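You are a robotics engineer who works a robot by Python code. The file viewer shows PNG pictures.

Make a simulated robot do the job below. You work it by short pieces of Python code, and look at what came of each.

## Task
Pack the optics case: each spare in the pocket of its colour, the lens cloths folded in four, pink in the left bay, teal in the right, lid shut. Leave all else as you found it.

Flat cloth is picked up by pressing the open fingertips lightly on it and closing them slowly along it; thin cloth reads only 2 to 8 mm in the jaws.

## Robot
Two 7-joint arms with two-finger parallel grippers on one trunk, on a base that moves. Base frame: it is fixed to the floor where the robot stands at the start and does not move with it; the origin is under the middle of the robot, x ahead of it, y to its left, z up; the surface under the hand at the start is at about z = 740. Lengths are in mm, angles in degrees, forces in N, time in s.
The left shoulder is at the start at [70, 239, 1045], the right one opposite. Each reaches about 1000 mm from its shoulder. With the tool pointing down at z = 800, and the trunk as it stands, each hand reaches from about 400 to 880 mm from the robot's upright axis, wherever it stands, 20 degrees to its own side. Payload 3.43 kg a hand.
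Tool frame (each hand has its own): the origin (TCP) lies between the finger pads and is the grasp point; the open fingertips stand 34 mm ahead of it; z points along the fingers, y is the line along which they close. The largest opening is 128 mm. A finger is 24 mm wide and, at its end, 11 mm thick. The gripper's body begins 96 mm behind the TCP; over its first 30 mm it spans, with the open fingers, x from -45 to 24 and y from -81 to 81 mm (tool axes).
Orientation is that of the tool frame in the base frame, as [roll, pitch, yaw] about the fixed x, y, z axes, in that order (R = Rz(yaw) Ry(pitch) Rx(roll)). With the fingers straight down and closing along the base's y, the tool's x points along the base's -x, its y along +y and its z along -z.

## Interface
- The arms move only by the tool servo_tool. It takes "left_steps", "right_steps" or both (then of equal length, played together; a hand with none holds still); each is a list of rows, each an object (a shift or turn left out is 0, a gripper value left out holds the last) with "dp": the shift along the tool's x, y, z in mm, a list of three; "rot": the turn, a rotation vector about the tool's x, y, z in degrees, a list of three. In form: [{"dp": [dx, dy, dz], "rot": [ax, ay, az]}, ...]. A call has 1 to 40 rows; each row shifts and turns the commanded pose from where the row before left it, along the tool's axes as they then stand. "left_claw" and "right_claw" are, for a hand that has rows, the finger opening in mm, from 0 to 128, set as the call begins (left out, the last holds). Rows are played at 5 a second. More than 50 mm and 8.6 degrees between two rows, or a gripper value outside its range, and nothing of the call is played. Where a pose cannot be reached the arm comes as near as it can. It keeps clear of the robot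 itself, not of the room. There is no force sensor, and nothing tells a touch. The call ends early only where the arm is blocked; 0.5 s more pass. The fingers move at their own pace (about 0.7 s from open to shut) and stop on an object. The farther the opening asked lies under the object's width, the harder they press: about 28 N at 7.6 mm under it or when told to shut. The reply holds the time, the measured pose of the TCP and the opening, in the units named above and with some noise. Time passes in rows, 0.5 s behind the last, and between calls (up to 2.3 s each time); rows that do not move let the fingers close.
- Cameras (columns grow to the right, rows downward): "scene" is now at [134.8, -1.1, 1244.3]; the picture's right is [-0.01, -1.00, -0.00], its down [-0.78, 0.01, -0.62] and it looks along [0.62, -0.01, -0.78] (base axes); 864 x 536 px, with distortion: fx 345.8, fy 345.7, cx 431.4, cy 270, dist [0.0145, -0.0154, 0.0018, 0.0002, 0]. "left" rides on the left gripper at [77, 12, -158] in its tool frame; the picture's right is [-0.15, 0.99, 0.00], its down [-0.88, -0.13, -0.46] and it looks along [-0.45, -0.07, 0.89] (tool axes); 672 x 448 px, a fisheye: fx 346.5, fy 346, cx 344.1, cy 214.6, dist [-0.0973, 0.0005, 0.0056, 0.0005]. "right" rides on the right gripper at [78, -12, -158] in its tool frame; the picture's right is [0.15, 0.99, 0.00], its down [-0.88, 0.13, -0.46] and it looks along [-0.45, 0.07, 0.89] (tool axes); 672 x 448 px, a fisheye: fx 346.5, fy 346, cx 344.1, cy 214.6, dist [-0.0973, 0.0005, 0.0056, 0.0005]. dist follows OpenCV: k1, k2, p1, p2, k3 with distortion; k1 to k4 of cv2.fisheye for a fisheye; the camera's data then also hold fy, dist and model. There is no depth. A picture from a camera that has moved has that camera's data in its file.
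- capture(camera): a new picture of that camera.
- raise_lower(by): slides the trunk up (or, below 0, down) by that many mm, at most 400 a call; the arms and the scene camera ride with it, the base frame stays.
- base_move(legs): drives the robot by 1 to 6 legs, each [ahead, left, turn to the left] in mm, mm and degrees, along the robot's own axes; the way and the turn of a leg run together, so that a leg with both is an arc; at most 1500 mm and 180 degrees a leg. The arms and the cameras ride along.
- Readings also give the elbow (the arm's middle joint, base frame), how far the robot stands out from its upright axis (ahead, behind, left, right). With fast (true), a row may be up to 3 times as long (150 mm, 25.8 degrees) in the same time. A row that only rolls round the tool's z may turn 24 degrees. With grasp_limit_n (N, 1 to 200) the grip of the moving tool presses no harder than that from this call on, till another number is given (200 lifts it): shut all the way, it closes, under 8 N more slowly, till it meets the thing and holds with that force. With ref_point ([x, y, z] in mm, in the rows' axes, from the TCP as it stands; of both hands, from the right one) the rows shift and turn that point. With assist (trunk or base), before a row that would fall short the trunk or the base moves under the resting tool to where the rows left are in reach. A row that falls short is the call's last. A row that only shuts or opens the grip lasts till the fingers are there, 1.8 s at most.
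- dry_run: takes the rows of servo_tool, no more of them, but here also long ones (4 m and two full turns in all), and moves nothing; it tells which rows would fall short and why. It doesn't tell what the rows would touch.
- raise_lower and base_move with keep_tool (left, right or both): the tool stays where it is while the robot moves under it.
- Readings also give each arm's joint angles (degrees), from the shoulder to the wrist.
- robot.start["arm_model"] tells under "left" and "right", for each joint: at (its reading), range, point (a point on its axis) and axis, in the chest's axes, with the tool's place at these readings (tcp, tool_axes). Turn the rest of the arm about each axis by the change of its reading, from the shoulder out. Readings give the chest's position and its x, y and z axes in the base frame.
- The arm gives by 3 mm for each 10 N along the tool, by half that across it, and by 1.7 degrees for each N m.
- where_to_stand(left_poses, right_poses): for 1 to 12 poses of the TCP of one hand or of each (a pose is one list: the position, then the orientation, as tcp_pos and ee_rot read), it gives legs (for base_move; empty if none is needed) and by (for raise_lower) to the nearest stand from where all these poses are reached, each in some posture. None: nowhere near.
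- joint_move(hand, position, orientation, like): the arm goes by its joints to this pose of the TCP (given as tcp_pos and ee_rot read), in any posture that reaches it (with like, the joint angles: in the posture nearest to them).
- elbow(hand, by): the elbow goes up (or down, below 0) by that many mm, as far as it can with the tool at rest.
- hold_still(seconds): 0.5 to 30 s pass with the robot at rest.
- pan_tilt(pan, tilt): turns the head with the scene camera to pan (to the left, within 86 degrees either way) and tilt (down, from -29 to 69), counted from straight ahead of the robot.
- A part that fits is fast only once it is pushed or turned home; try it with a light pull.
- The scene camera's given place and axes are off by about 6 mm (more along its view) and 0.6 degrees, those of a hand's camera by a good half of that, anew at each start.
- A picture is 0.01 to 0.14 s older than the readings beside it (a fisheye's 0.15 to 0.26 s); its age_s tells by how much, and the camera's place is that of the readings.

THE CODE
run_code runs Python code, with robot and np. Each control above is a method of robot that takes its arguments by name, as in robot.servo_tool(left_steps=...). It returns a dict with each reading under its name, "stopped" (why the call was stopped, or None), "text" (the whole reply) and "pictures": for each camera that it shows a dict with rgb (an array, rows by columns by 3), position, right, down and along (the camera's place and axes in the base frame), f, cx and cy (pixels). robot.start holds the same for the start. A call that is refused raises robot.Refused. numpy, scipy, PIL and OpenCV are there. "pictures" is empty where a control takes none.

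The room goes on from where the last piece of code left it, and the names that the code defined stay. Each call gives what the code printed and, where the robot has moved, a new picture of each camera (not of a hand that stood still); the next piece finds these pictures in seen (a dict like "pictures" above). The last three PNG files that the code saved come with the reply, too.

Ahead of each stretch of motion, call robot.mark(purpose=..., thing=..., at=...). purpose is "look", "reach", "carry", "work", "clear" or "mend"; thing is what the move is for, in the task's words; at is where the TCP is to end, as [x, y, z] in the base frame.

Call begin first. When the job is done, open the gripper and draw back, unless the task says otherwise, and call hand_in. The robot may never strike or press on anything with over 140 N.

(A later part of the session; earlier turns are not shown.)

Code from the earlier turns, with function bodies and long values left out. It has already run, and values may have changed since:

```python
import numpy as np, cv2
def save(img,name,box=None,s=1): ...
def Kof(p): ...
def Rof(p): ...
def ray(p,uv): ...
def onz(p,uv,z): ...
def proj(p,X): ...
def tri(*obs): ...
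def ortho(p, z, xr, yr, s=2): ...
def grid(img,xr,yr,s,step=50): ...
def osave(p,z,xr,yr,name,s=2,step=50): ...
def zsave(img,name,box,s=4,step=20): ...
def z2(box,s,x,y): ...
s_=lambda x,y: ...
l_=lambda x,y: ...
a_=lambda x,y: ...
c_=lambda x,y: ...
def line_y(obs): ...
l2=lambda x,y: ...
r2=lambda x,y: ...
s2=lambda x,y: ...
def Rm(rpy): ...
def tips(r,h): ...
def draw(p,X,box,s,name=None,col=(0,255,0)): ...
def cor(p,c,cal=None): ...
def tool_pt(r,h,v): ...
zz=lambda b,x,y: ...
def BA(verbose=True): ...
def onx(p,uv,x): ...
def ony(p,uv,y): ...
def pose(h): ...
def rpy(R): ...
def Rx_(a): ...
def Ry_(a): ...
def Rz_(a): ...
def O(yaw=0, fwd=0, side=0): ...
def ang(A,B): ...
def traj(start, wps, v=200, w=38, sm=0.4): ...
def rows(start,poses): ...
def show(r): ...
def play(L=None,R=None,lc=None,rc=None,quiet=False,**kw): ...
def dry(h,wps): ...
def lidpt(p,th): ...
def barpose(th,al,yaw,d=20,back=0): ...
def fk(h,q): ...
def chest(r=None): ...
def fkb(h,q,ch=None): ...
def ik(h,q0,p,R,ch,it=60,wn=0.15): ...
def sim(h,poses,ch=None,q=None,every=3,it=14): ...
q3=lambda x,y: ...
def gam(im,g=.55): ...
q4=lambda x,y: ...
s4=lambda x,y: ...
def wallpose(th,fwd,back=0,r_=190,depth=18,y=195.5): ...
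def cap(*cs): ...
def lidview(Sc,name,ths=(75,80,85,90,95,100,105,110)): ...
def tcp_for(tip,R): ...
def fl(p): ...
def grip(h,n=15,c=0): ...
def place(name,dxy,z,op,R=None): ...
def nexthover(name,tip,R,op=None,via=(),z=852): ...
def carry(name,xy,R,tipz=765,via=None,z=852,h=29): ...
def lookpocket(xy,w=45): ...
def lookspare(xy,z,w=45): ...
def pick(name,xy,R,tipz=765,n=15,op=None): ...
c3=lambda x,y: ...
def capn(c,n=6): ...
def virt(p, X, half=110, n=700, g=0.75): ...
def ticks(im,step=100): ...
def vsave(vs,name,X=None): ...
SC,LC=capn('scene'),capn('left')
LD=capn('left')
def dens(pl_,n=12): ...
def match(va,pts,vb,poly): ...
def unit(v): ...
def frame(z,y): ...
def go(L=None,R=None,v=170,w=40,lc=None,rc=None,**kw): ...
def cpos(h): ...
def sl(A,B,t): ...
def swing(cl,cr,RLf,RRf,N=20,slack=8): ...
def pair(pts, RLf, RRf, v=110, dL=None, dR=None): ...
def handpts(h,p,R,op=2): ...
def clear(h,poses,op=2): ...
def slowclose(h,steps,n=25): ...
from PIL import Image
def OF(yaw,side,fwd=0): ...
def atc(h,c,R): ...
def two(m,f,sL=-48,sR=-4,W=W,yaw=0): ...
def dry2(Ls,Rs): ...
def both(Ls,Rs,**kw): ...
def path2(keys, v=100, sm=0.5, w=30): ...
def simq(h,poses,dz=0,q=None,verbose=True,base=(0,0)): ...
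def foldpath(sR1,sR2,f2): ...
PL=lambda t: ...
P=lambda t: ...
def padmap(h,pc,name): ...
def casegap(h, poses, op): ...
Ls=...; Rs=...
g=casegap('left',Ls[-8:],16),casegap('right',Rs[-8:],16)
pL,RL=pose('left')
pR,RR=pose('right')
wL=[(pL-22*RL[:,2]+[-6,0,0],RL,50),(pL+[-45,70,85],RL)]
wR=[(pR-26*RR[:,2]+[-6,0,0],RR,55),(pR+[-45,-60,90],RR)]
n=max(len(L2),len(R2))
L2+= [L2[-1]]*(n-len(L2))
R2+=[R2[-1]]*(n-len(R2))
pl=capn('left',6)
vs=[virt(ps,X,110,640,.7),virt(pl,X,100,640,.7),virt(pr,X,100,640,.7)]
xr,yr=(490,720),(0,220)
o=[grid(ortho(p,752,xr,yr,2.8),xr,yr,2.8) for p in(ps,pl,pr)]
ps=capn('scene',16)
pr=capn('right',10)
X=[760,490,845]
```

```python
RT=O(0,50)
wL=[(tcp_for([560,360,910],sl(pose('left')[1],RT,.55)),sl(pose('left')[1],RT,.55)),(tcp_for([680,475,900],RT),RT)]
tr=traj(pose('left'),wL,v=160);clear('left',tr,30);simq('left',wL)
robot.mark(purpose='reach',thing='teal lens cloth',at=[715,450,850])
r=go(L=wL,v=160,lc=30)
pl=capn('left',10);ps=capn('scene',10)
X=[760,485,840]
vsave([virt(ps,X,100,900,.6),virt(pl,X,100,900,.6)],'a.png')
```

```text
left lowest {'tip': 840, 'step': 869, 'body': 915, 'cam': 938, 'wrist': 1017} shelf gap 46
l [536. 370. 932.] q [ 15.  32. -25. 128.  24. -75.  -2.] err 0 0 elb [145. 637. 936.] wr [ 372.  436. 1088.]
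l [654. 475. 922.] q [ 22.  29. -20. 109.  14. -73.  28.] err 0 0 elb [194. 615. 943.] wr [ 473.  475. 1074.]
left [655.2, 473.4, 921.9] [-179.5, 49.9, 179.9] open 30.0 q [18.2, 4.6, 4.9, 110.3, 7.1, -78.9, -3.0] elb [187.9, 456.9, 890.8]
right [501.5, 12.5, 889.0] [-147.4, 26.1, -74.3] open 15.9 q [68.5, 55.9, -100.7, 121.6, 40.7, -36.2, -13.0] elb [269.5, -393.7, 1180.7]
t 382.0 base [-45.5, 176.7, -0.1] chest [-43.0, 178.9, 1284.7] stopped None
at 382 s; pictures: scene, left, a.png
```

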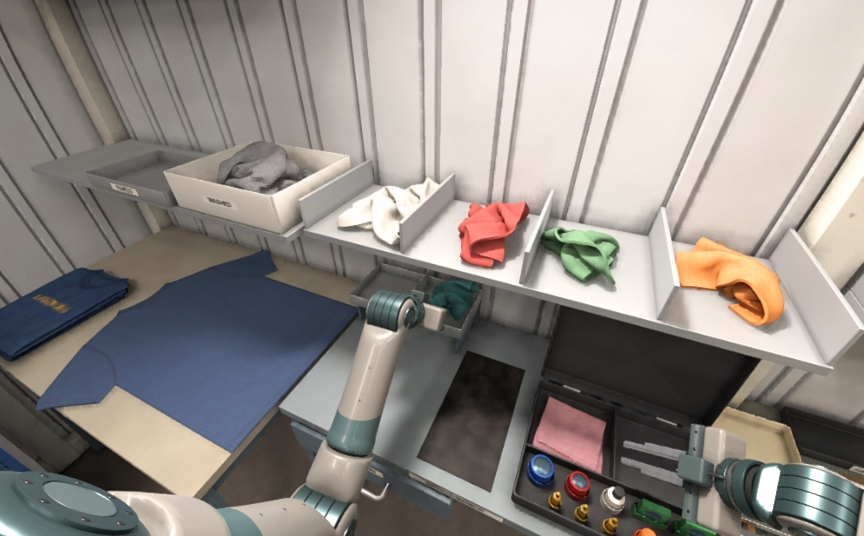

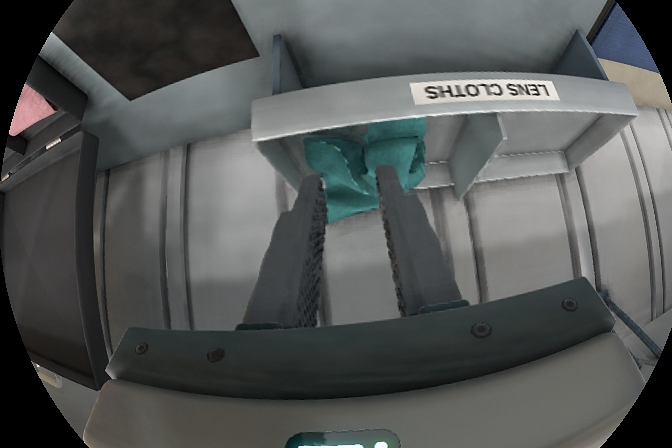

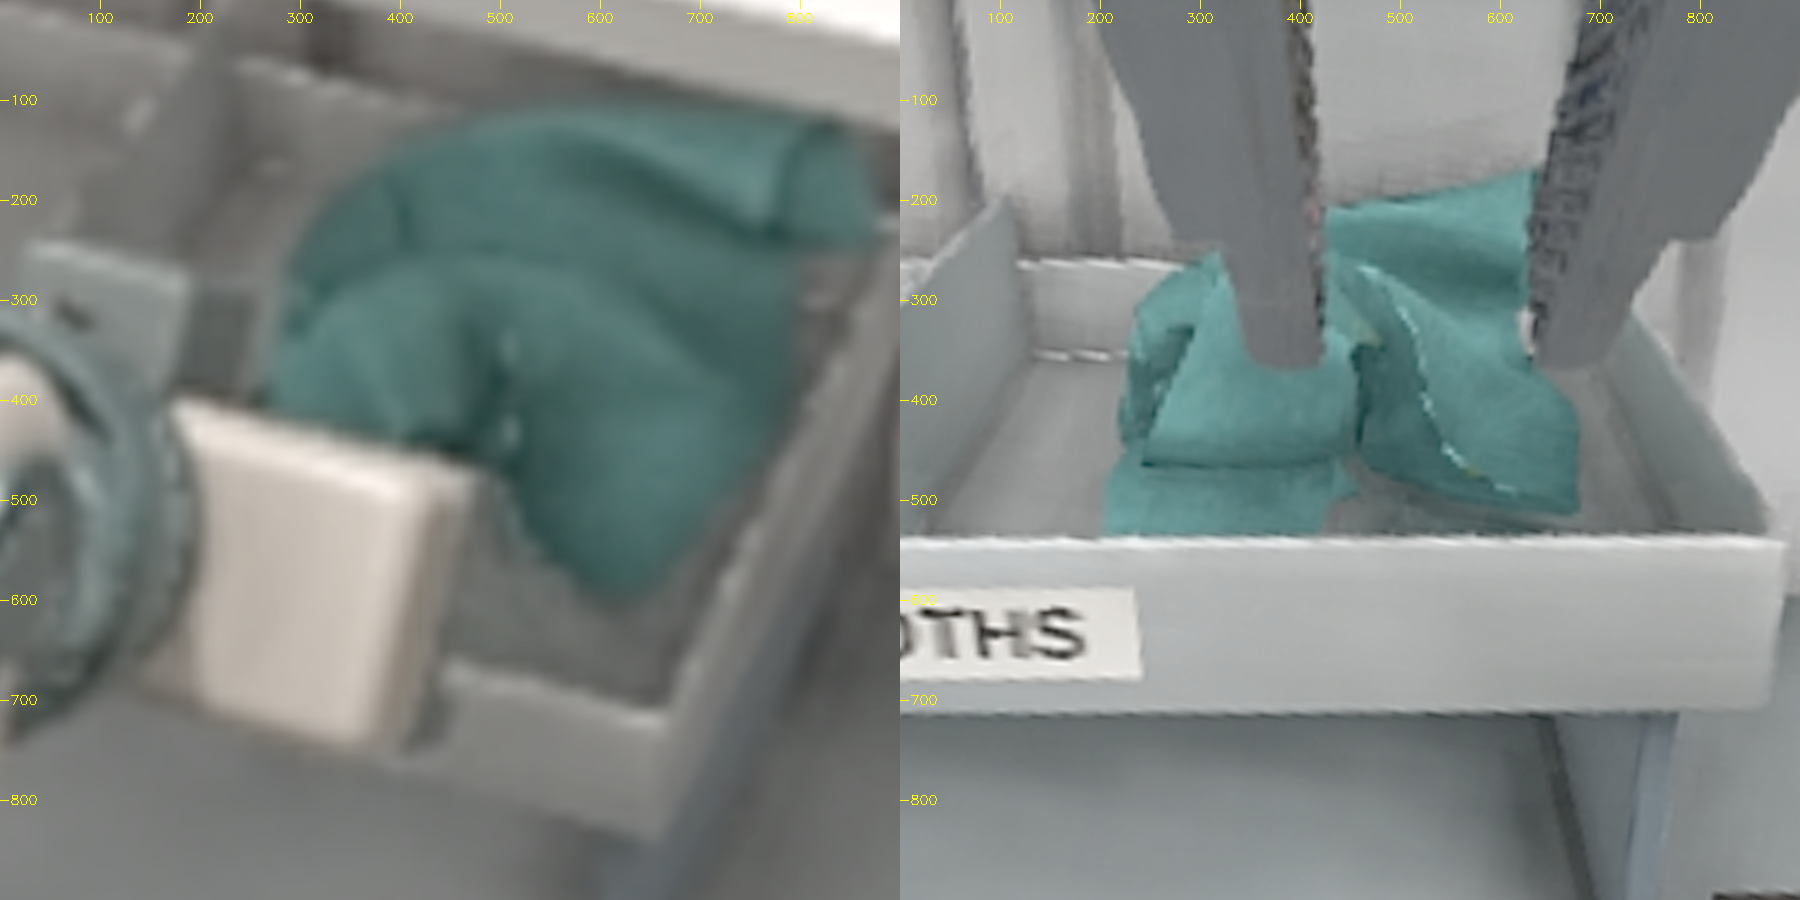

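```python
S0,L0=virt(ps,X,100,900,.6),virt(pl,X,100,900,.6)
print('corner',tri((S0,(620,600)),(L0,(678,513))),tri((S0,(640,590)),(L0,(678,513))))
print('right hem',tri((S0,(778,410)),(L0,(678,425))),tri((S0,(745,470)),(L0,(678,430))))
print('hem',tri((S0,(510,430)),(L0,(530,405))),tri((S0,(510,345)),(L0,(505,315))),tri((S0,(535,545)),(L0,(570,470))))
print('tray corner',tri((S0,(668,715)),(L0,(882,542))))
X2=[748,455,838]
cands=[]
for k,v in list(globals().items()):
    if isinstance(v,dict) and 'rgb' in v and v['rgb'].shape[:2]==(448,672):
        d=np.array(X2)-v['position'];D=np.linalg.norm(d);a=np.degrees(np.arccos(d@v['along']/D))
        if a<62: cands.append((round(D),k,round(a),np.round(v['position']).tolist()))
print(sorted(cands))
vsave([virt(pl,X2,45,900,.55),virt(ps,X2,45,900,.55)],'a.png')
```

```text
corner (array([735.3, 436.8, 835.4]), [1.7, 1.7]) (array([744. , 435.1, 831. ]), [1.7, 1.7])
right hem (array([815.6, 425.1, 823.2]), [1.1, 1.1]) (array([790.7, 427. , 829.7]), [2.5, 2.5])
hem (array([756.5, 468.7, 853.1]), [1.3, 1.3]) (array([766.3, 473.2, 869.5]), [0.2, 0.2]) (array([737.7, 458.3, 843.4]), [2.8, 2.8])
tray corner (array([690.7, 410.6, 852.7]), [1.4, 1.4])
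[(284, 'pl', 12, [493.0, 485.0, 960.0]), (313, 'LD', 44, [558.0, 678.0, 948.0]), (382, 'LE', 51, [375.0, 464.0, 924.0]), (391, 'L9', 50, [403.0, 358.0, 993.0]), (398, 'LA', 11, [400.0, 529.0, 1018.0]), (402, 'L7', 46, [416.0, 292.0, 995.0]), (406, 'L3', 39, [414.0, 334.0, 1035.0]), (407, 'L4', 39, [413.0, 334.0, 1034.0]), (408, 'L5', 53, [434.0, 205.0, 912.0]), (460, 'LC', 31, [409.0, 710.0, 1018.0]), (505, 'Lx', 35, [479.0, 211.0, 1189.0]), (513, 'pr0', 50, [253.0, 326.0, 796.0]), (536, 'L1', 35, [425.0, 212.0, 1190.0]), (553, 'Lq', 50, [335.0, 97.0, 924.0]), (617, 'R4', 44, [473.0, -51.0, 1059.0]), (669, 'pr', 21, [467.0, -135.0, 982.0]), (710, 'R3', 19, [317.0, -55.0, 1077.0]), (838, 'RE', 23, [365.0, -270.0, 1011.0]), (845, 'Rx', 54, [472.0, -256.0, 1201.0]), (934, 'R5', 53, [388.0, -371.0, 1084.0])]
at 382 s; pictures: a.png
```

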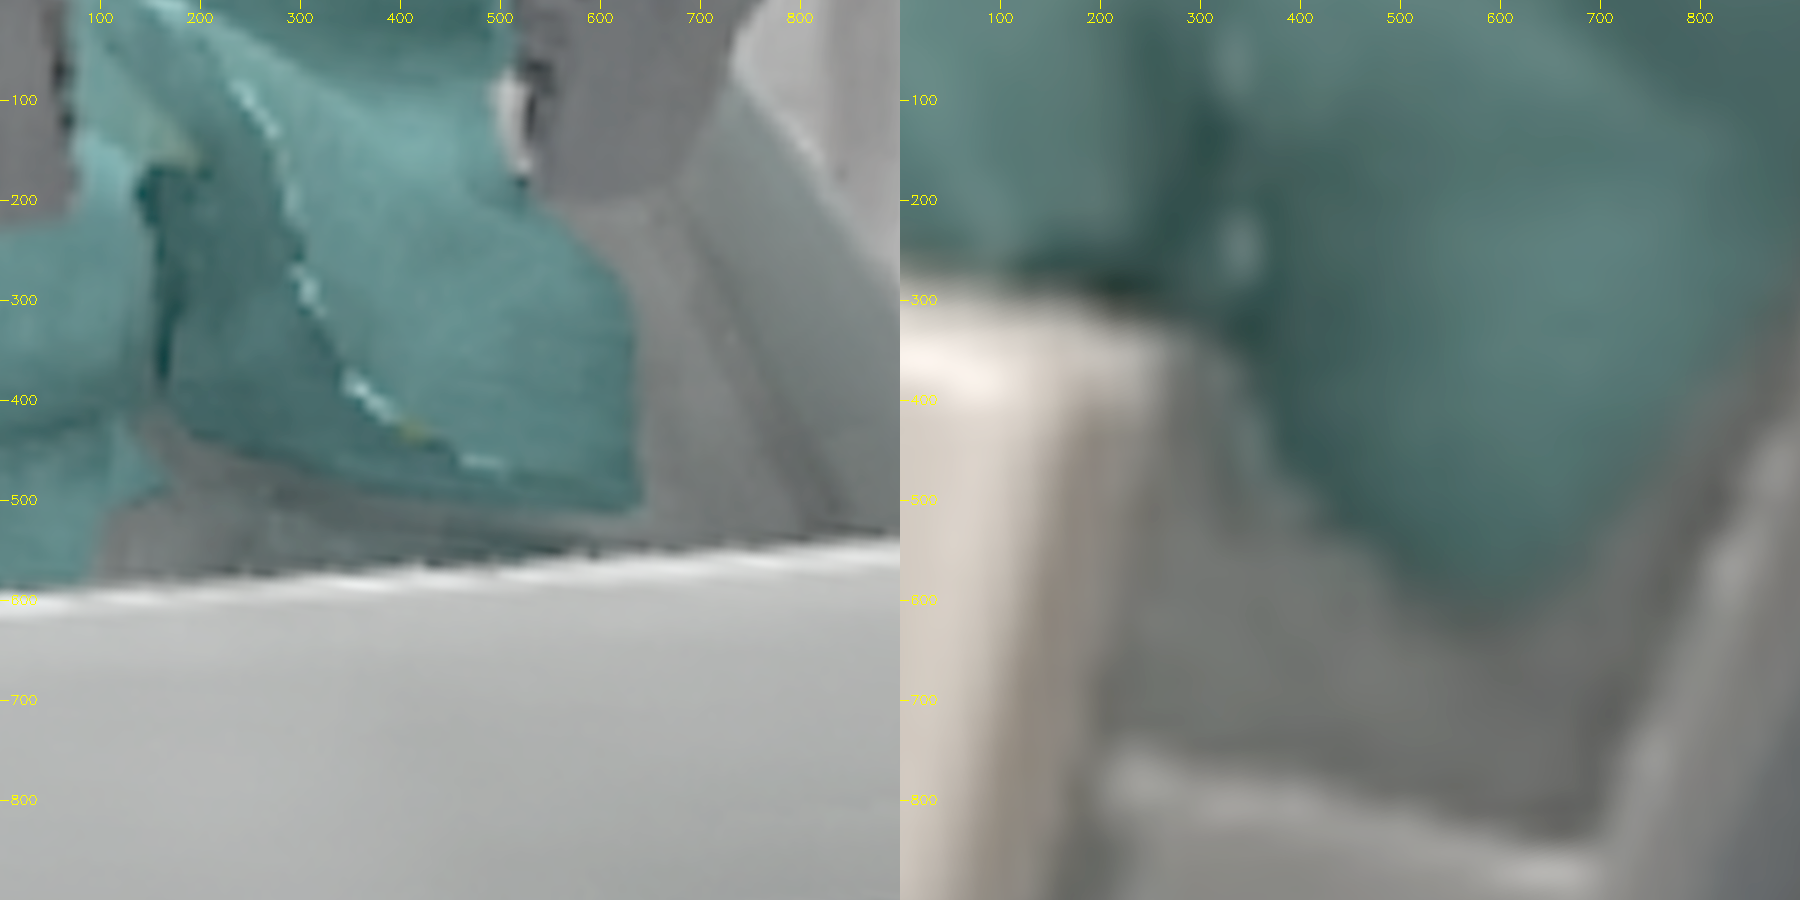

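```python
X3=[765,480,842]
vsave([virt(globals()[k],X3,90,640,.55) for k in('LD','LA','LC')],'a.png')
vsave([virt(globals()[k],X3,90,640,.55) for k in('L9','L3','L7')],'b.png')
vsave([virt(globals()[k],X3,90,640,.55) for k in('Lx','L1','L5')],'c.png')
```

```text
at 382 s; pictures: a.png, b.png, c.png
```

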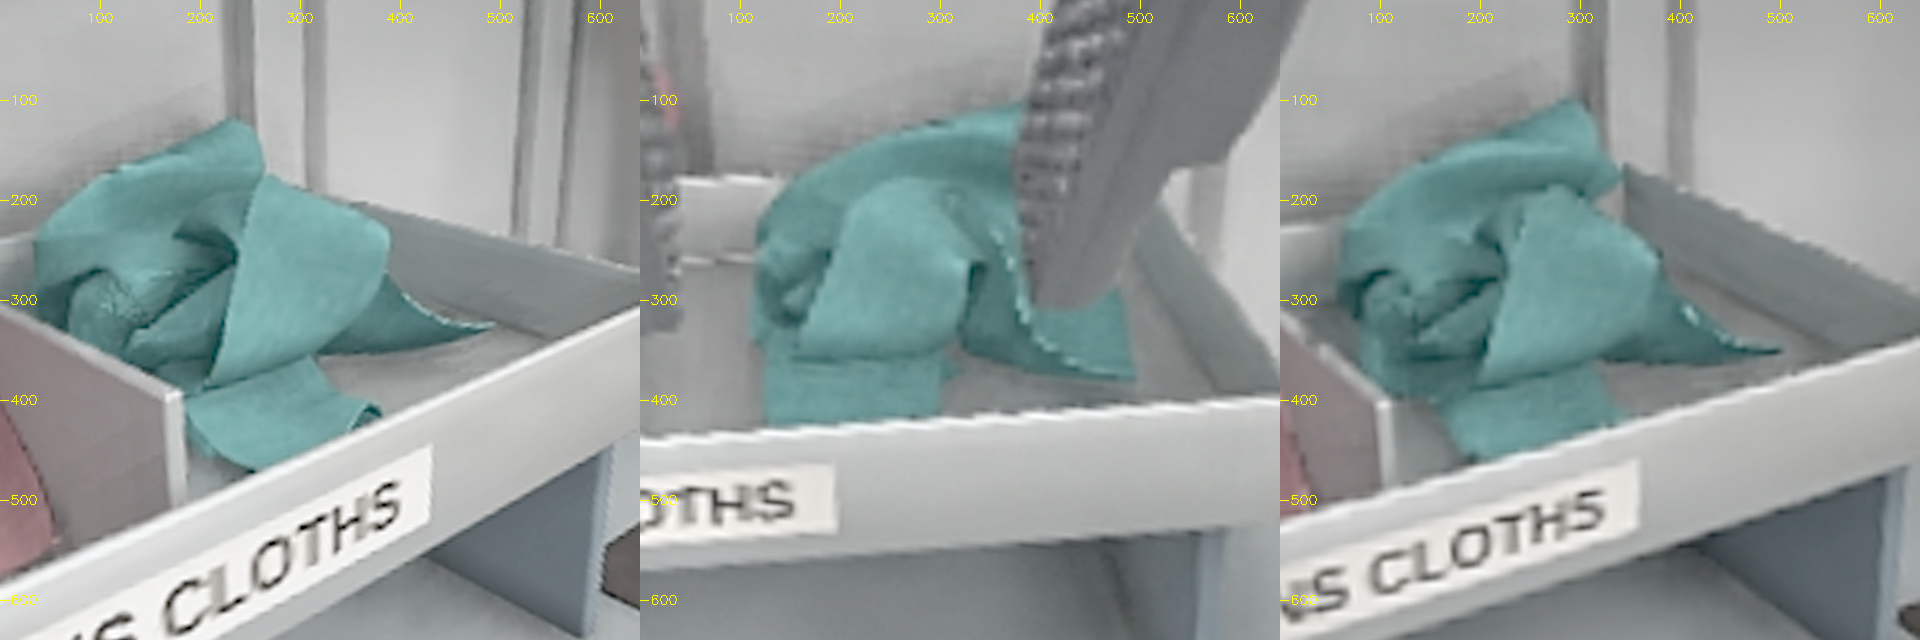

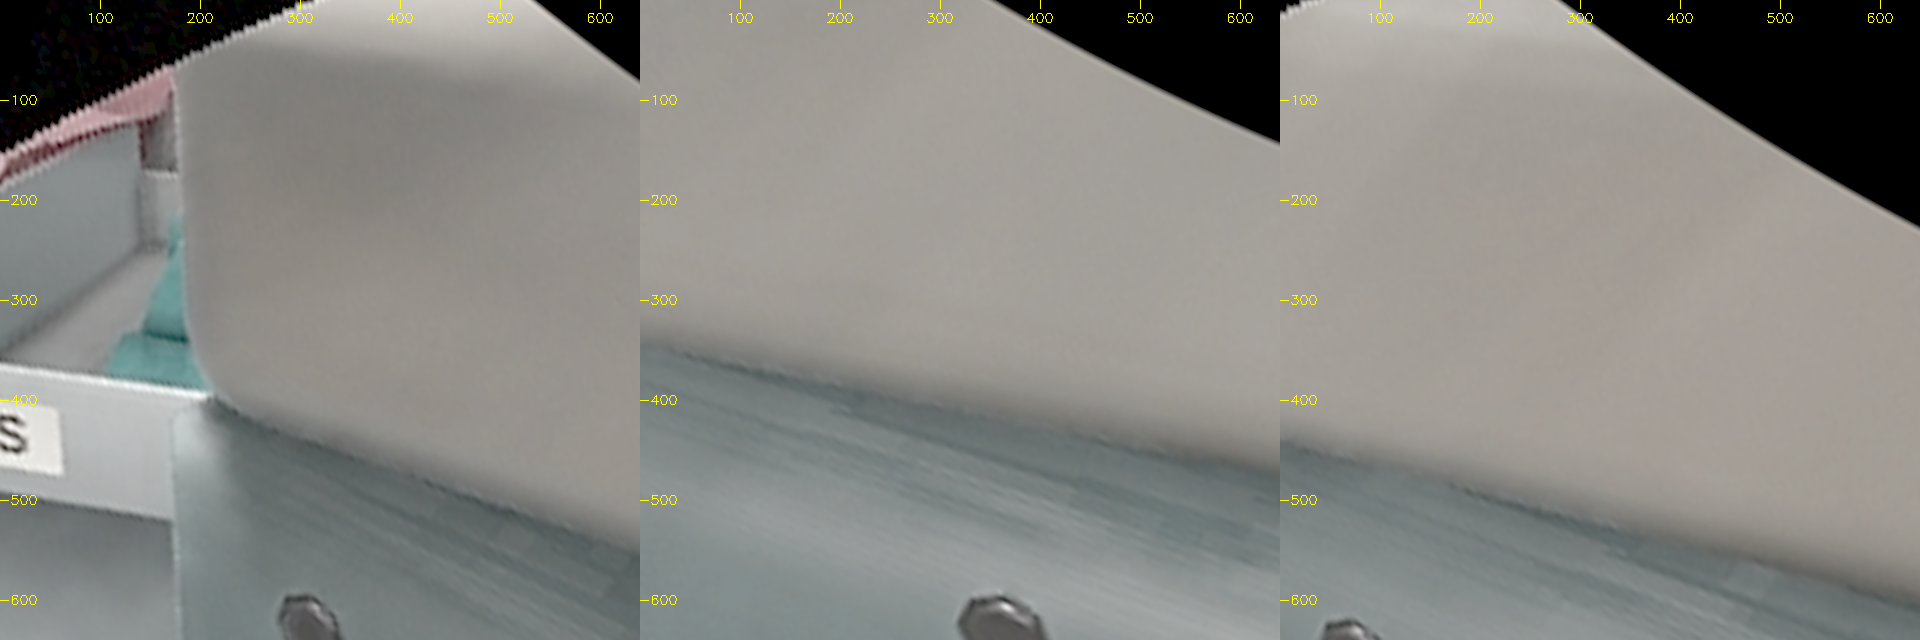

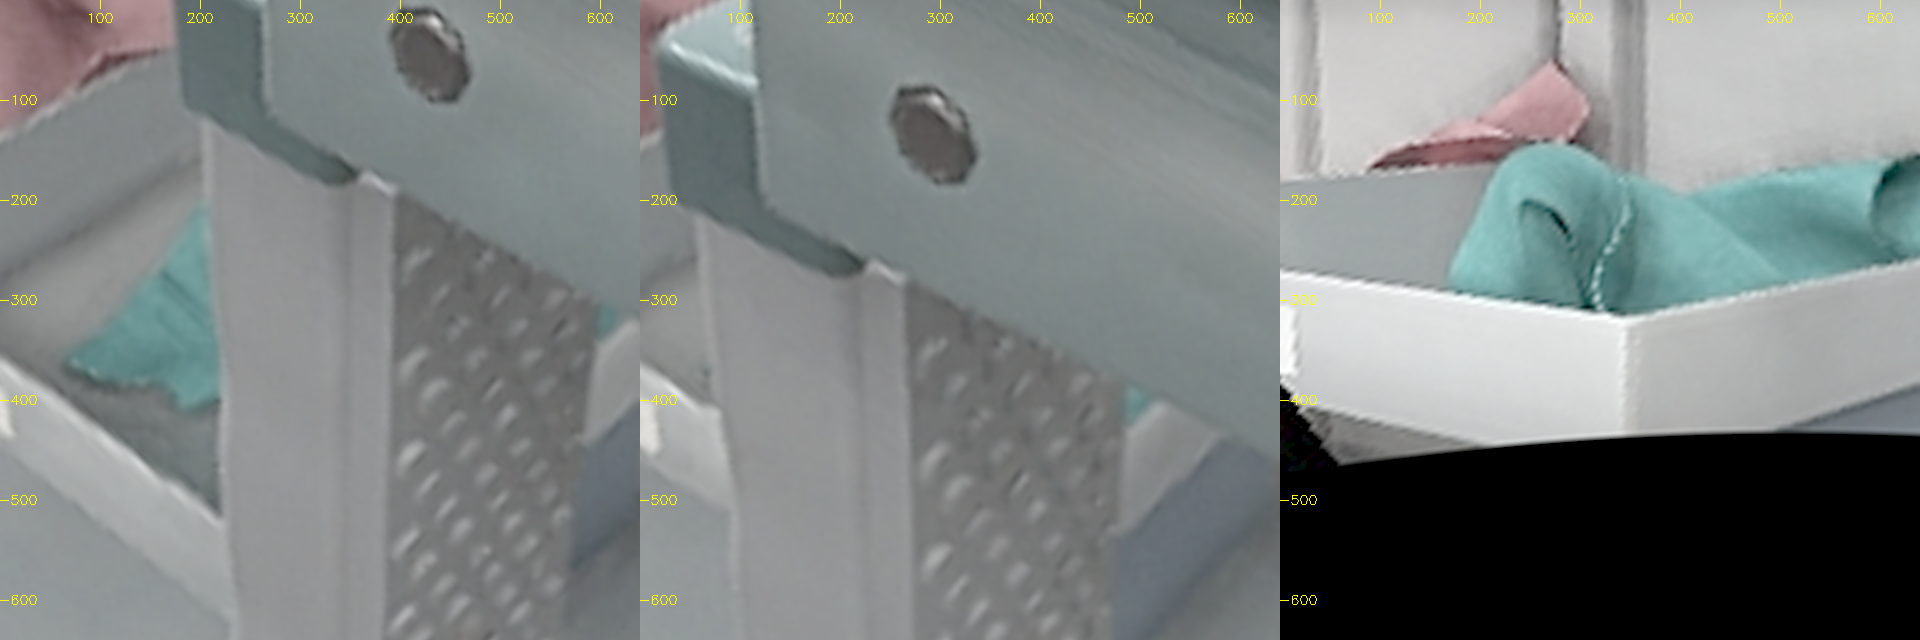

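```python
VD,VA,VC=[virt(globals()[k],X3,90,640,.55) for k in('LD','LA','LC')]
cr=tri((VD,(495,325)),(VC,(502,352)),(VA,(495,380)),(L0,(678,513)));print('corner',cr)
def meet(v1,uv,v2,poly):
    # point of ray (v1,uv) that falls on the polyline in v2
    o=np.array(v1['position']);d=ray(v1,uv)[0];ts=np.arange(150,600,.5);Pw=o+ts[:,None]*d;q=np.array(proj(v2,Pw)).reshape(-1,2)
    pp=np.concatenate([np.linspace(poly[i],poly[i+1],40) for i in range(len(poly)-1)])
    D=np.linalg.norm(q[:,None]-pp[None],axis=2).min(1);i=D.argmin();return Pw[i].round(1),round(D[i],1)
hemD=[(495,325),(470,327),(440,318),(415,305),(395,285),(385,272)]
for uv in[(612,490),(575,472),(548,445),(530,405)]: print('left hem',meet(L0,uv,VD,hemD))
lowD=[(495,327),(450,342),(400,350),(330,355)]
for uv in[(610,506),(560,497),(500,478)]: print('low outline',meet(L0,uv,VD,lowD))
print('floor',tri((VD,(385,416)),(L0,(460,495))))
vsave([virt(LD,[748,450,836],40,640,.5),virt(LC,[748,450,836],40,640,.5),virt(pl,[748,450,836],40,640,.5)],'a.png',[cr[0]])
```

```text
corner (array([735.9, 437.3, 835.4]), [1.7, 2.5, 0.9, 1.1])
left hem (array([738.3, 451.5, 840.7]), np.float64(0.3))
left hem (array([739.3, 459.2, 844.3]), np.float64(0.2))
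left hem (array([743.9, 464.6, 848.4]), np.float64(0.4))
left hem (array([749.2, 468.2, 855.2]), np.float64(0.5))
low outline (array([724.4, 453.6, 843.9]), np.float64(0.1))
low outline (array([760.1, 460.1, 828.3]), np.float64(0.2))
low outline (array([767.7, 473.5, 829.5]), np.float64(2.3))
floor (array([737.7, 484.2, 831.3]), [7.7, 7.7])
at 382 s; pictures: a.png
```

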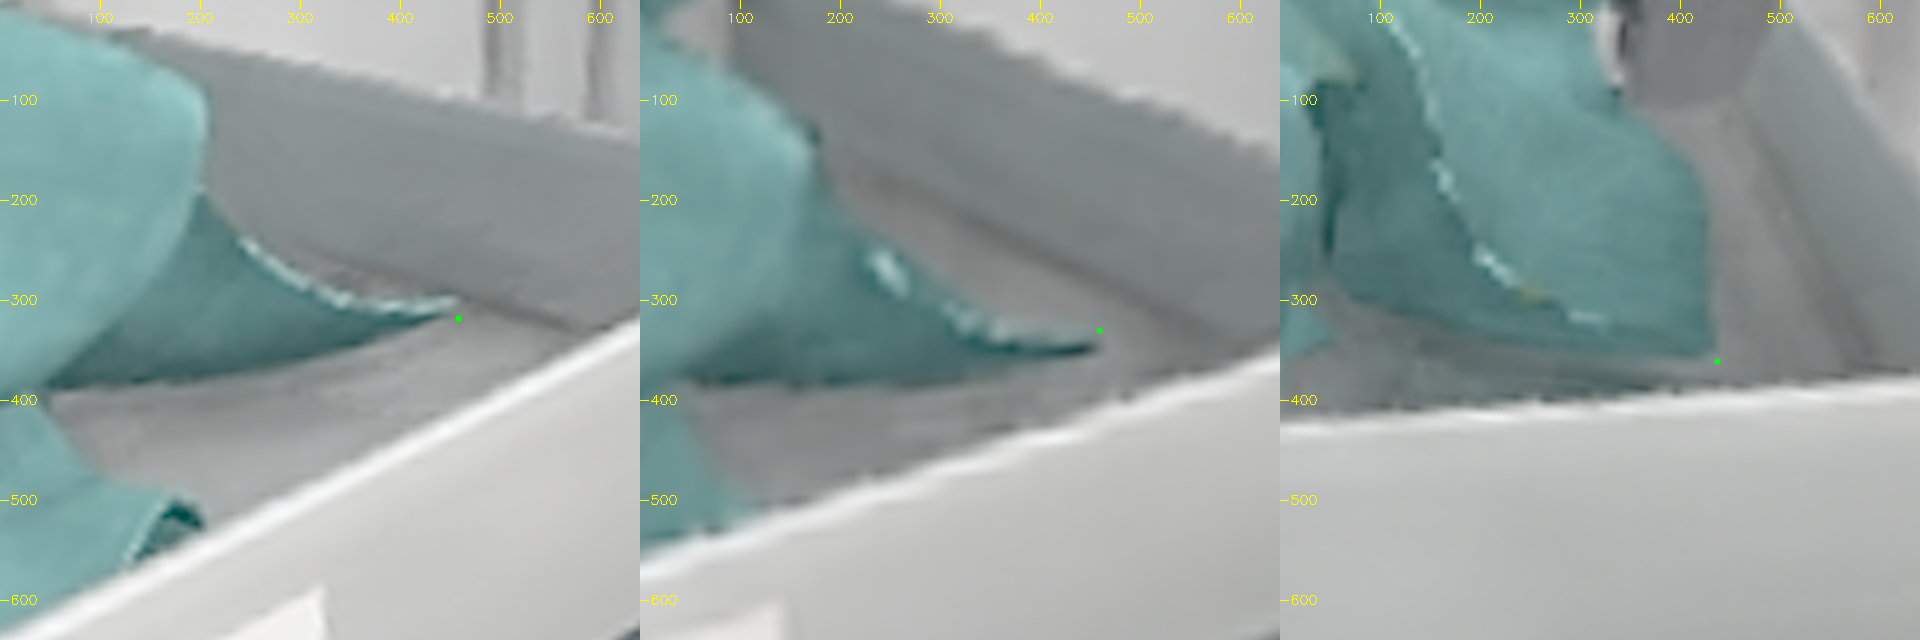

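```python
def FR(f,yaw,rho):
    f,yaw,rho=np.radians([f,yaw,rho]);z=np.array([np.sin(f)*np.cos(yaw),np.sin(f)*np.sin(yaw),-np.cos(f)]);l=np.array([-np.sin(yaw),np.cos(yaw),0]);u=np.cross(z,l)
    x=np.cos(rho)*l+np.sin(rho)*u;return np.c_[x,np.cross(z,x),z]
RG=FR(50,15,35);print(RG.round(2))
c0=np.array([756,463,848.5])
def traygap(p,R,op):
    pts=[]
    for z in np.arange(34,-96,-3.):
        t=11 if z>-6 else 20
        pts+=[[x,s*(op/2+u),z] for x in(-12,0,12) for s in(-1,1) for u in(0,t)]
    Q=p+np.array(pts)@R.T;x,y,z=Q.T;top=np.full(len(Q),742.)
    inb=(x>684)&(y>407);top[inb]=854;top[inb&(x>696)&(y>418)&(y<575)]=825
    i=np.argmin(z-top);return round(z[i]-top[i],1),Q[i].round().tolist()
print(traygap(tcp_for(c0,RG),RG,24),traygap(tcp_for(c0+[-2,-14,0],RG),RG,24))
Rm_=FR(50,8,-28)
wL=[(tcp_for([700,466,895],Rm_),Rm_),(tcp_for(c0-35*RG[:,2],RG),RG)]
tr=traj(pose('left'),wL,v=100,w=41);clear('left',tr,24);simq('left',wL+[(tcp_for(c0,RG),RG)]);print(len(tr),min(traygap(*q,24)[0] for q in tr))
robot.mark(purpose='reach',thing='teal lens cloth',at=fl(tcp_for(c0,RG)))
r=go(L=wL,v=100,w=41,lc=24)
pl=capn('left',10);ps=capn('scene',10)
X=[748,455,842]
vs=[virt(ps,X,50,640,.55),virt(pl,X,50,640,.55)]
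vsave(vs,'a.png',[cr[0],[738.3,451.5,840.7],[743.9,464.6,848.4]])
```

```text
[[ 0.1  0.7  0.7]
 [ 0.9 -0.4  0.2]
 [ 0.4  0.6 -0.6]]
(np.float64(1.9), [696.0, 456.0, 856.0]) (np.float64(0.0), [696.0, 442.0, 854.0])
left lowest {'tip': 851, 'step': 873, 'body': 900, 'cam': 938, 'wrist': 996} shelf gap 21
l [674. 462. 917.] q [ 28.  29. -30. 106.   7. -75. -19.] err 0 0 elb [227. 614. 962.] wr [ 495.  437. 1069.]
l [705. 449. 893.] q [ 44.  35. -58.  97.   9. -74. -56.] err 0 0 elb [ 292.  642. 1036.] wr [ 530.  403. 1045.]
l [731. 456. 870.] q [ 45.  33. -59.  89.   8. -68. -56.] err 0 0 elb [ 300.  630. 1034.] wr [ 556.  410. 1022.]
17 12.7
left [703.8, 451.6, 893.3] [135.5, -26.1, 81.0] open 24.0 q [34.8, 29.1, -41.9, 97.9, 2.8, -76.2, -68.1] elb [263.7, 607.8, 983.0]
right [501.5, 12.8, 889.0] [-147.4, 26.1, -74.2] open 15.9 q [68.5, 55.9, -100.7, 121.6, 40.6, -36.2, -13.0] elb [269.5, -393.7, 1180.7]
t 385.8 base [-45.5, 176.7, -0.1] chest [-42.7, 179.3, 1285.2] stopped None
at 386 s; pictures: scene, left, a.png
```

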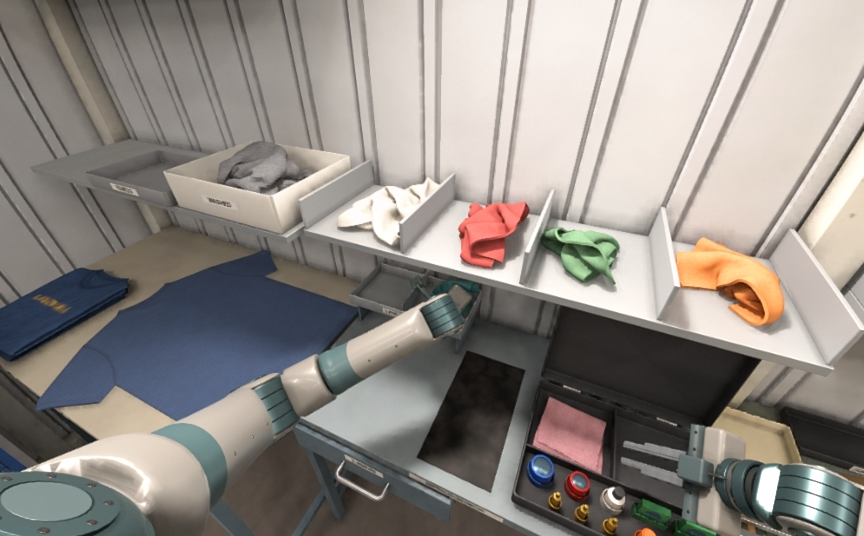

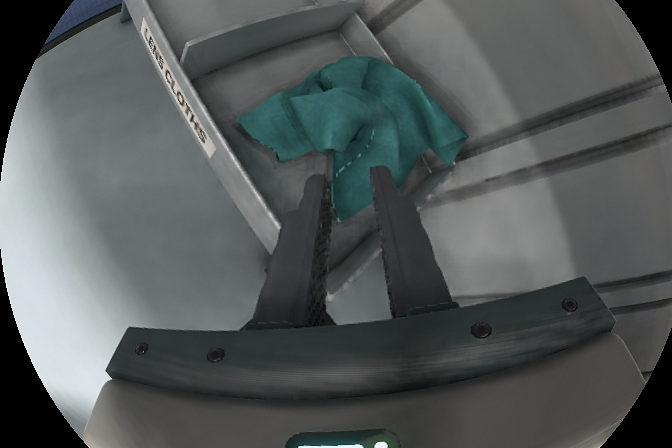

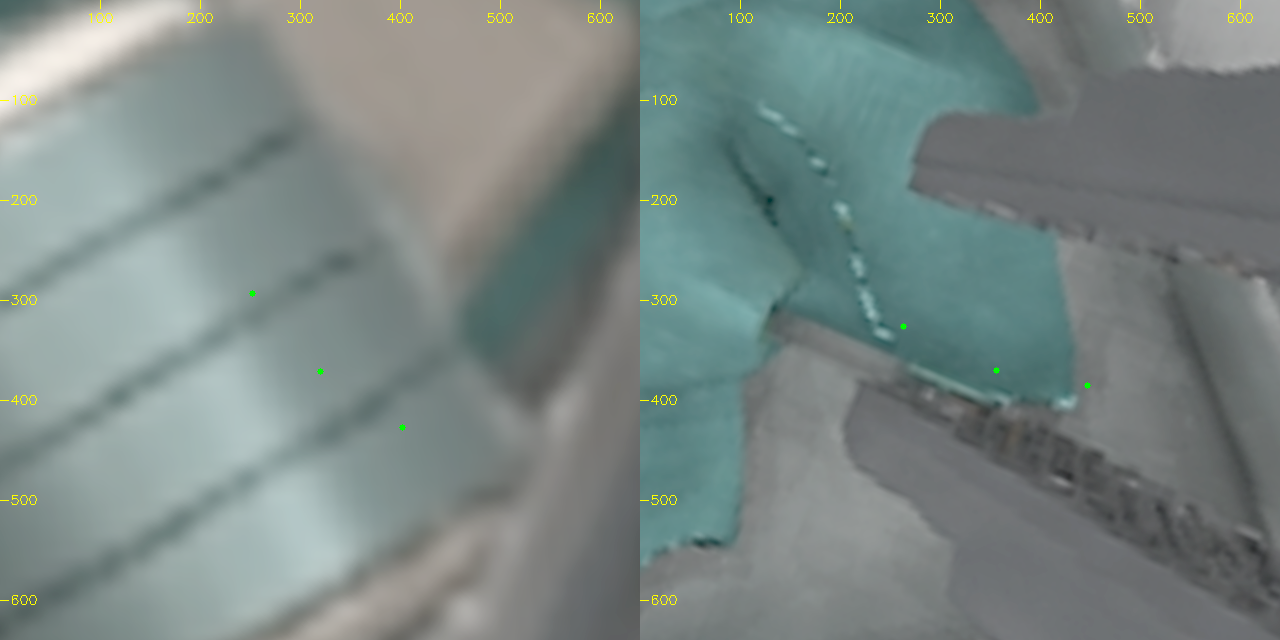

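```python
V1=vs[1];p,R=pose('left')
c2=tri((V1,(436,408)),(L0,(678,513)));c3=tri((V1,(436,408)),(L0,(678,513)),(VD,(495,325)));print(c2,c3)
hem1=[(436,408),(390,405),(350,400),(300,380),(265,362),(240,335),(222,285),(205,220),(180,160),(150,125)]
pts=[c2[0]]+[meet(L0,uv,V1,hem1)[0] for uv in[(612,490),(575,472),(548,445),(530,405)]]
tipc=p+34*R[:,2]
for q in pts: print(q,'tool (from tip centre)',(R.T@(q-tipc)).round(1))
print('right hem',[onz(V1,uv,830) for uv in[(432,330),(420,240),(392,100)]])
print('wall',tri((V1,(512,52)),(L0,(700,360))), tipc)
```

```text
(array([729.6, 440.1, 839.6]), [1.0, 1.0]) (array([732.4, 439.9, 838.1]), [1.6, 1.3, 1.6])
[729.6 440.1 839.6] tool (from tip centre) [-30.2 -12.1  17.2]
[729.8 452.6 844.8] tool (from tip centre) [-16.8 -13.9  16.5]
[733.  459.8 847.3] tool (from tip centre) [ -8.9 -13.2  18.8]
[733.4 465.4 853. ] tool (from tip centre) [ -1.3 -11.7  16.5]
[732.6 469.3 862. ] tool (from tip centre) [ 6.  -8.2 10.9]
right hem [array([750.7, 435.4, 830. ]), array([770. , 432.3, 830. ]), array([804.2, 428.6, 830. ])]
wall (array([786.4, 419.6, 853.4]), [6.4, 6.4]) [729.  458.4 871.5]
at 386 s; pictures: none, as the robot has not moved
```

```python
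RG=FR(45,15,35);H=np.array([733.5,460.5,847.3])
c1=H+16*RG[:,2]+17*RG[:,1];c2_=c1+[-1,-9,0.5];print(c1,c2_)
print(traygap(tcp_for(c1,RG),RG,24),traygap(tcp_for(c2_,RG),RG,24));clear('left',[(tcp_for(c1,RG),RG)],24)
wL=[(tcp_for(c1-24*RG[:,2],RG),RG),(tcp_for(c1,RG),RG),(tcp_for(c2_,RG),RG)]
r=go(L=wL,v=35)
pl=capn('left',8)
vsave([virt(pl,c2_,40,640,.55)],'a.png');padmap('left',pl,'b.png')
```

```text
[756.5 456.6 845.8] [755.5 447.6 846.3]
(np.float64(2.6), [738.0, 455.0, 828.0]) (np.float64(3.1), [737.0, 446.0, 828.0])
left lowest {'tip': 828, 'step': 853, 'body': 888, 'cam': 990, 'wrist': 988} shelf gap 19
left [733.6, 441.1, 869.5] [140.4, -24.0, 79.2] open 24.0 q [38.5, 25.5, -42.4, 88.4, 6.9, -74.2, -70.7] elb [288.9, 584.0, 991.1]
right [501.5, 12.7, 889.0] [-147.4, 26.1, -74.3] open 15.9 q [68.5, 55.9, -100.7, 121.6, 40.6, -36.2, -13.0] elb [269.5, -393.7, 1180.7]
t 388.0 base [-45.5, 176.7, -0.1] chest [-42.5, 179.2, 1285.2] stopped None
at 388 s; pictures: scene, left, a.png, b.png
```

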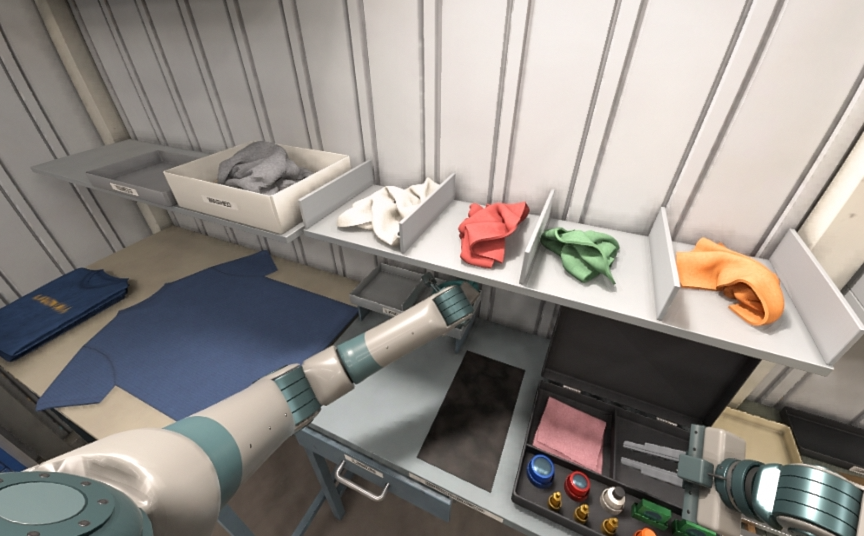

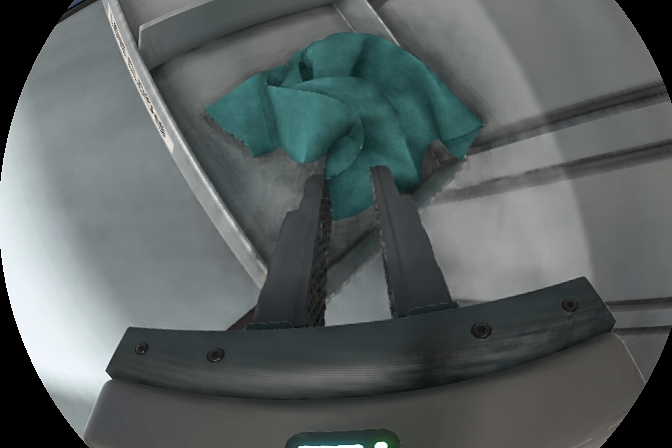

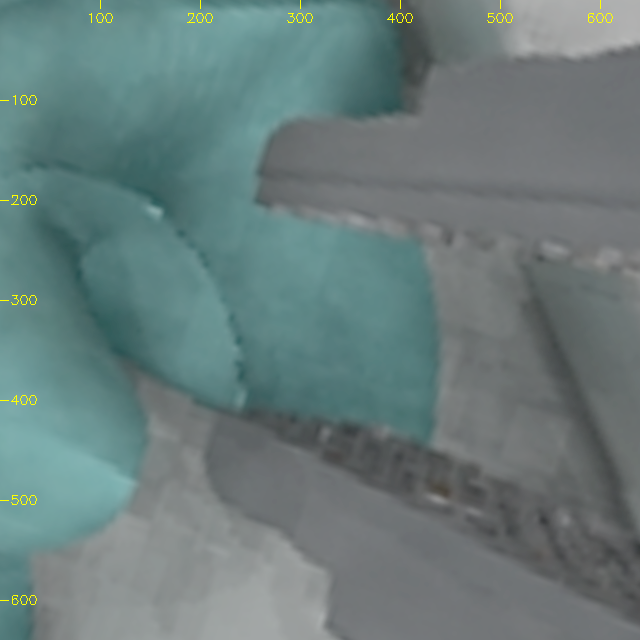

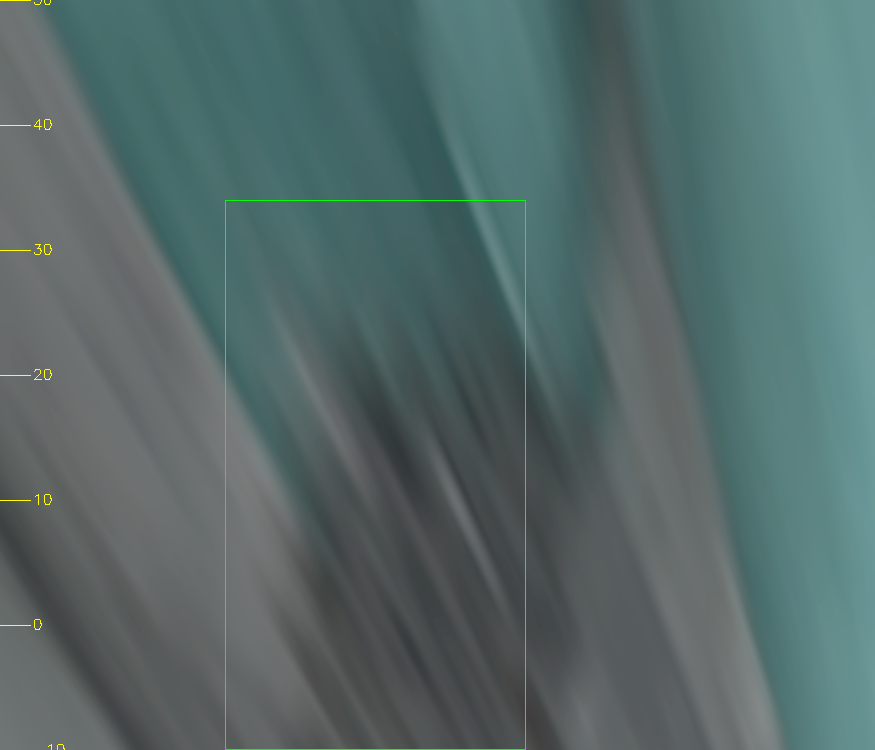

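```python
pl2=pl
xr,yr=(690,830),(400,540)
a=grid(ortho(V1,836,xr,yr,6),xr,yr,6,10);b=grid(ortho(dict(pl2,rgb=gam(pl2['rgb'],.55)),836,xr,yr,6),xr,yr,6,10)
Image.fromarray(np.hstack([a,b])).save('a.png')
p,R=pose('left');print(handpts('left',p,R,24)['tip'].round(1))
pr=capn('right',12);ps=capn('scene',10)
vsave([virt(pr,[745,450,850],60,640,.55),virt(ps,[745,450,850],60,640,.55)],'b.png')
```

```text
[[746.3 441.5 833.7]
 [739.2 445.5 827.9]
 [763.3 431.9 847.7]
 [770.4 428.  853.5]
 [750.4 463.1 843.5]
 [743.4 467.1 837.6]
 [767.4 453.5 857.4]
 [774.5 449.5 863.3]]
at 388 s; pictures: a.png, b.png
```

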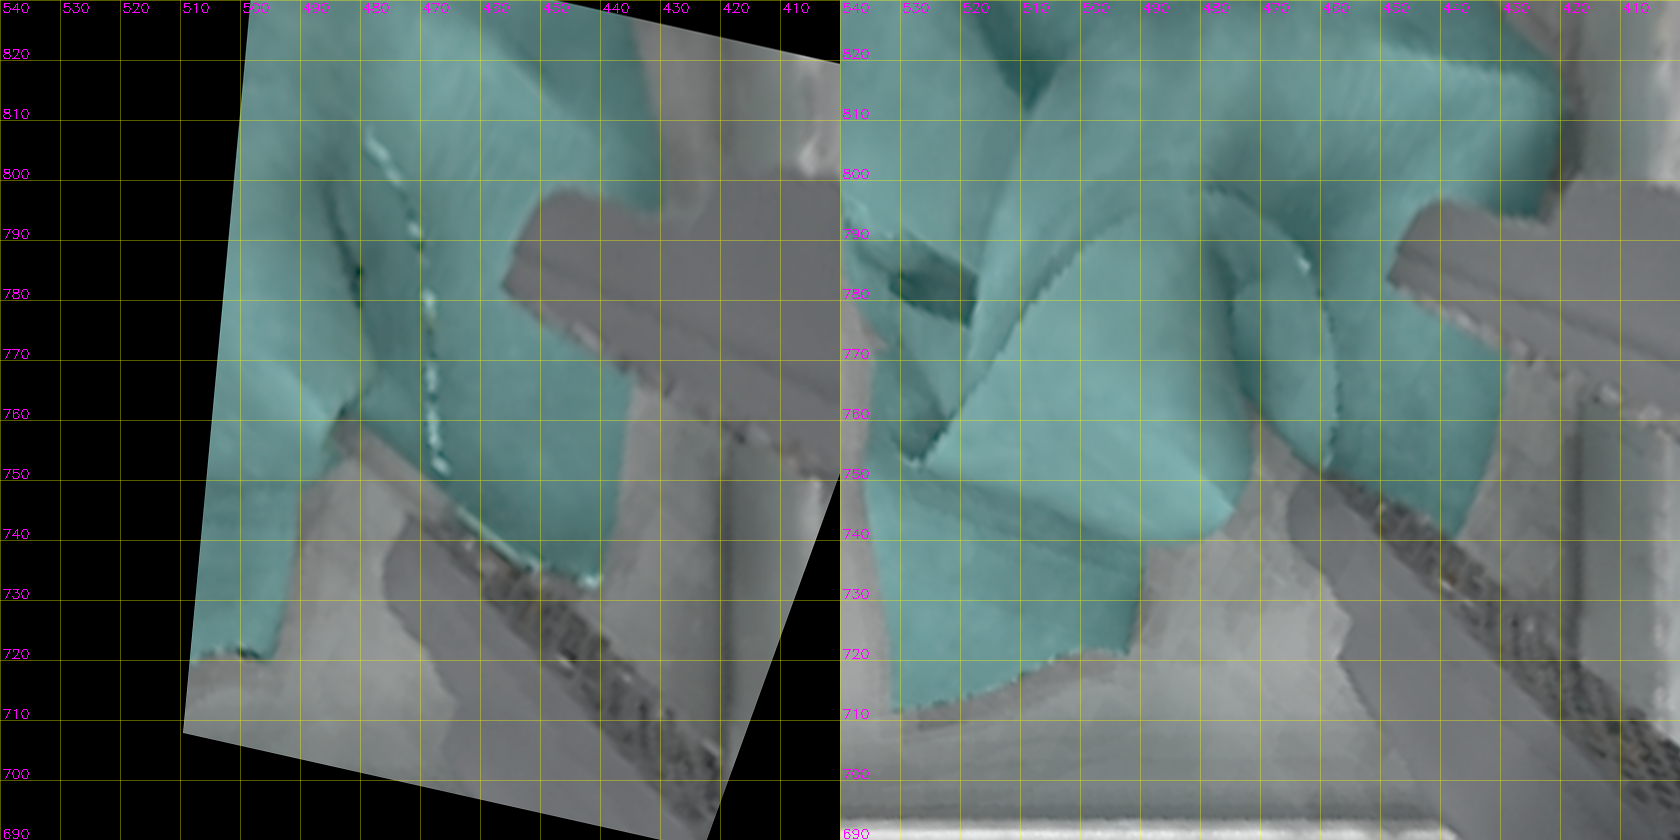

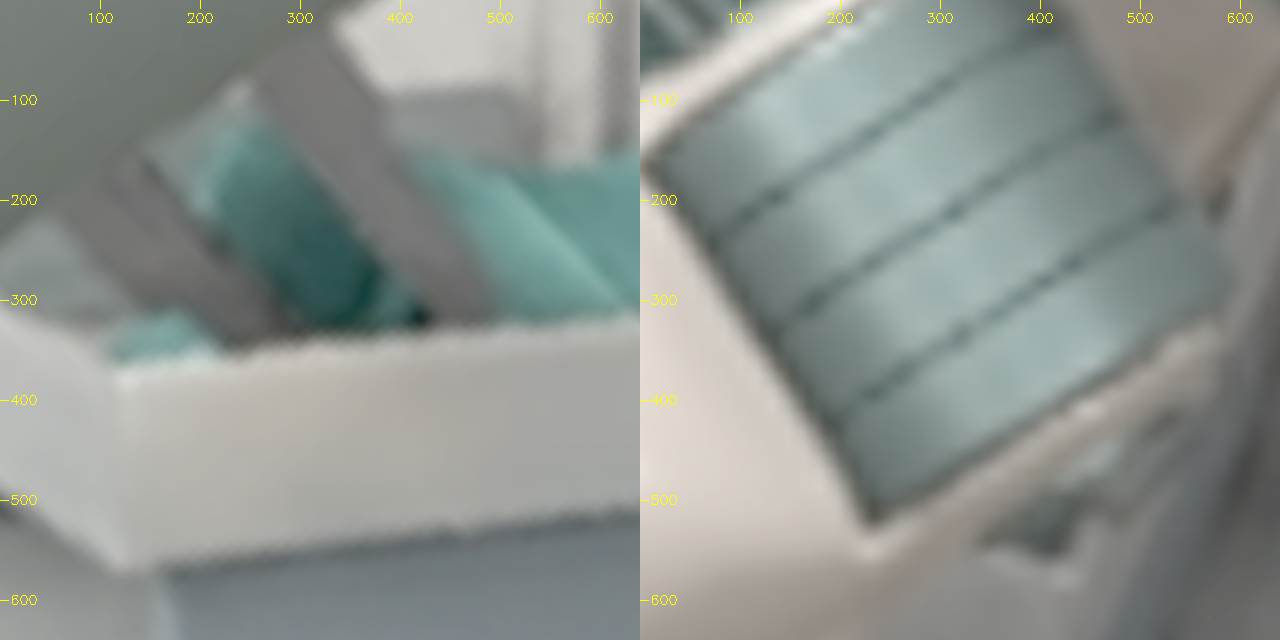

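```python
RG=FR(43,15,38)
e=np.array([749,473,846.]);
print(traygap(tcp_for(e,RG),RG,24),traygap(tcp_for(e+[1,-24,0],RG),RG,24));clear('left',[(tcp_for(e,RG),RG),(tcp_for(e-30*RG[:,2],RG),RG)],24)
p,R=pose('left')
robot.mark(purpose='mend',thing='teal lens cloth',at=fl(tcp_for(e,RG)))
r=go(L=[(p-26*R[:,2],R),(tcp_for(e-30*RG[:,2],RG),RG)],v=50)
pl=capn('left',10)
V2=virt(pl,[745,455,842],45,640,.55);vsave([V2,virt(pl2,[745,455,842],45,640,.55)],'a.png',[[732.4,439.9,838.1],[733,459.8,847.3],[733.4,465.4,853]])
```

```text
(np.float64(0.5), [696.0, 469.0, 854.0]) (np.float64(2.7), [695.0, 445.0, 857.0])
left lowest {'tip': 829, 'step': 855, 'body': 893, 'cam': 996, 'wrist': 995} shelf gap 4
left [706.5, 461.3, 892.5] [143.9, -24.8, 75.0] open 24.0 q [38.3, 30.1, -41.7, 95.4, 12.4, -79.4, -74.4] elb [280.0, 616.7, 1002.7]
right [501.5, 12.8, 889.0] [-147.4, 26.1, -74.3] open 15.9 q [68.5, 55.9, -100.7, 121.6, 40.6, -36.2, -13.0] elb [269.5, -393.7, 1180.7]
t 390.1 base [-45.5, 176.7, -0.1] chest [-42.6, 179.3, 1285.2] stopped None
at 390 s; pictures: scene, left, a.png
```

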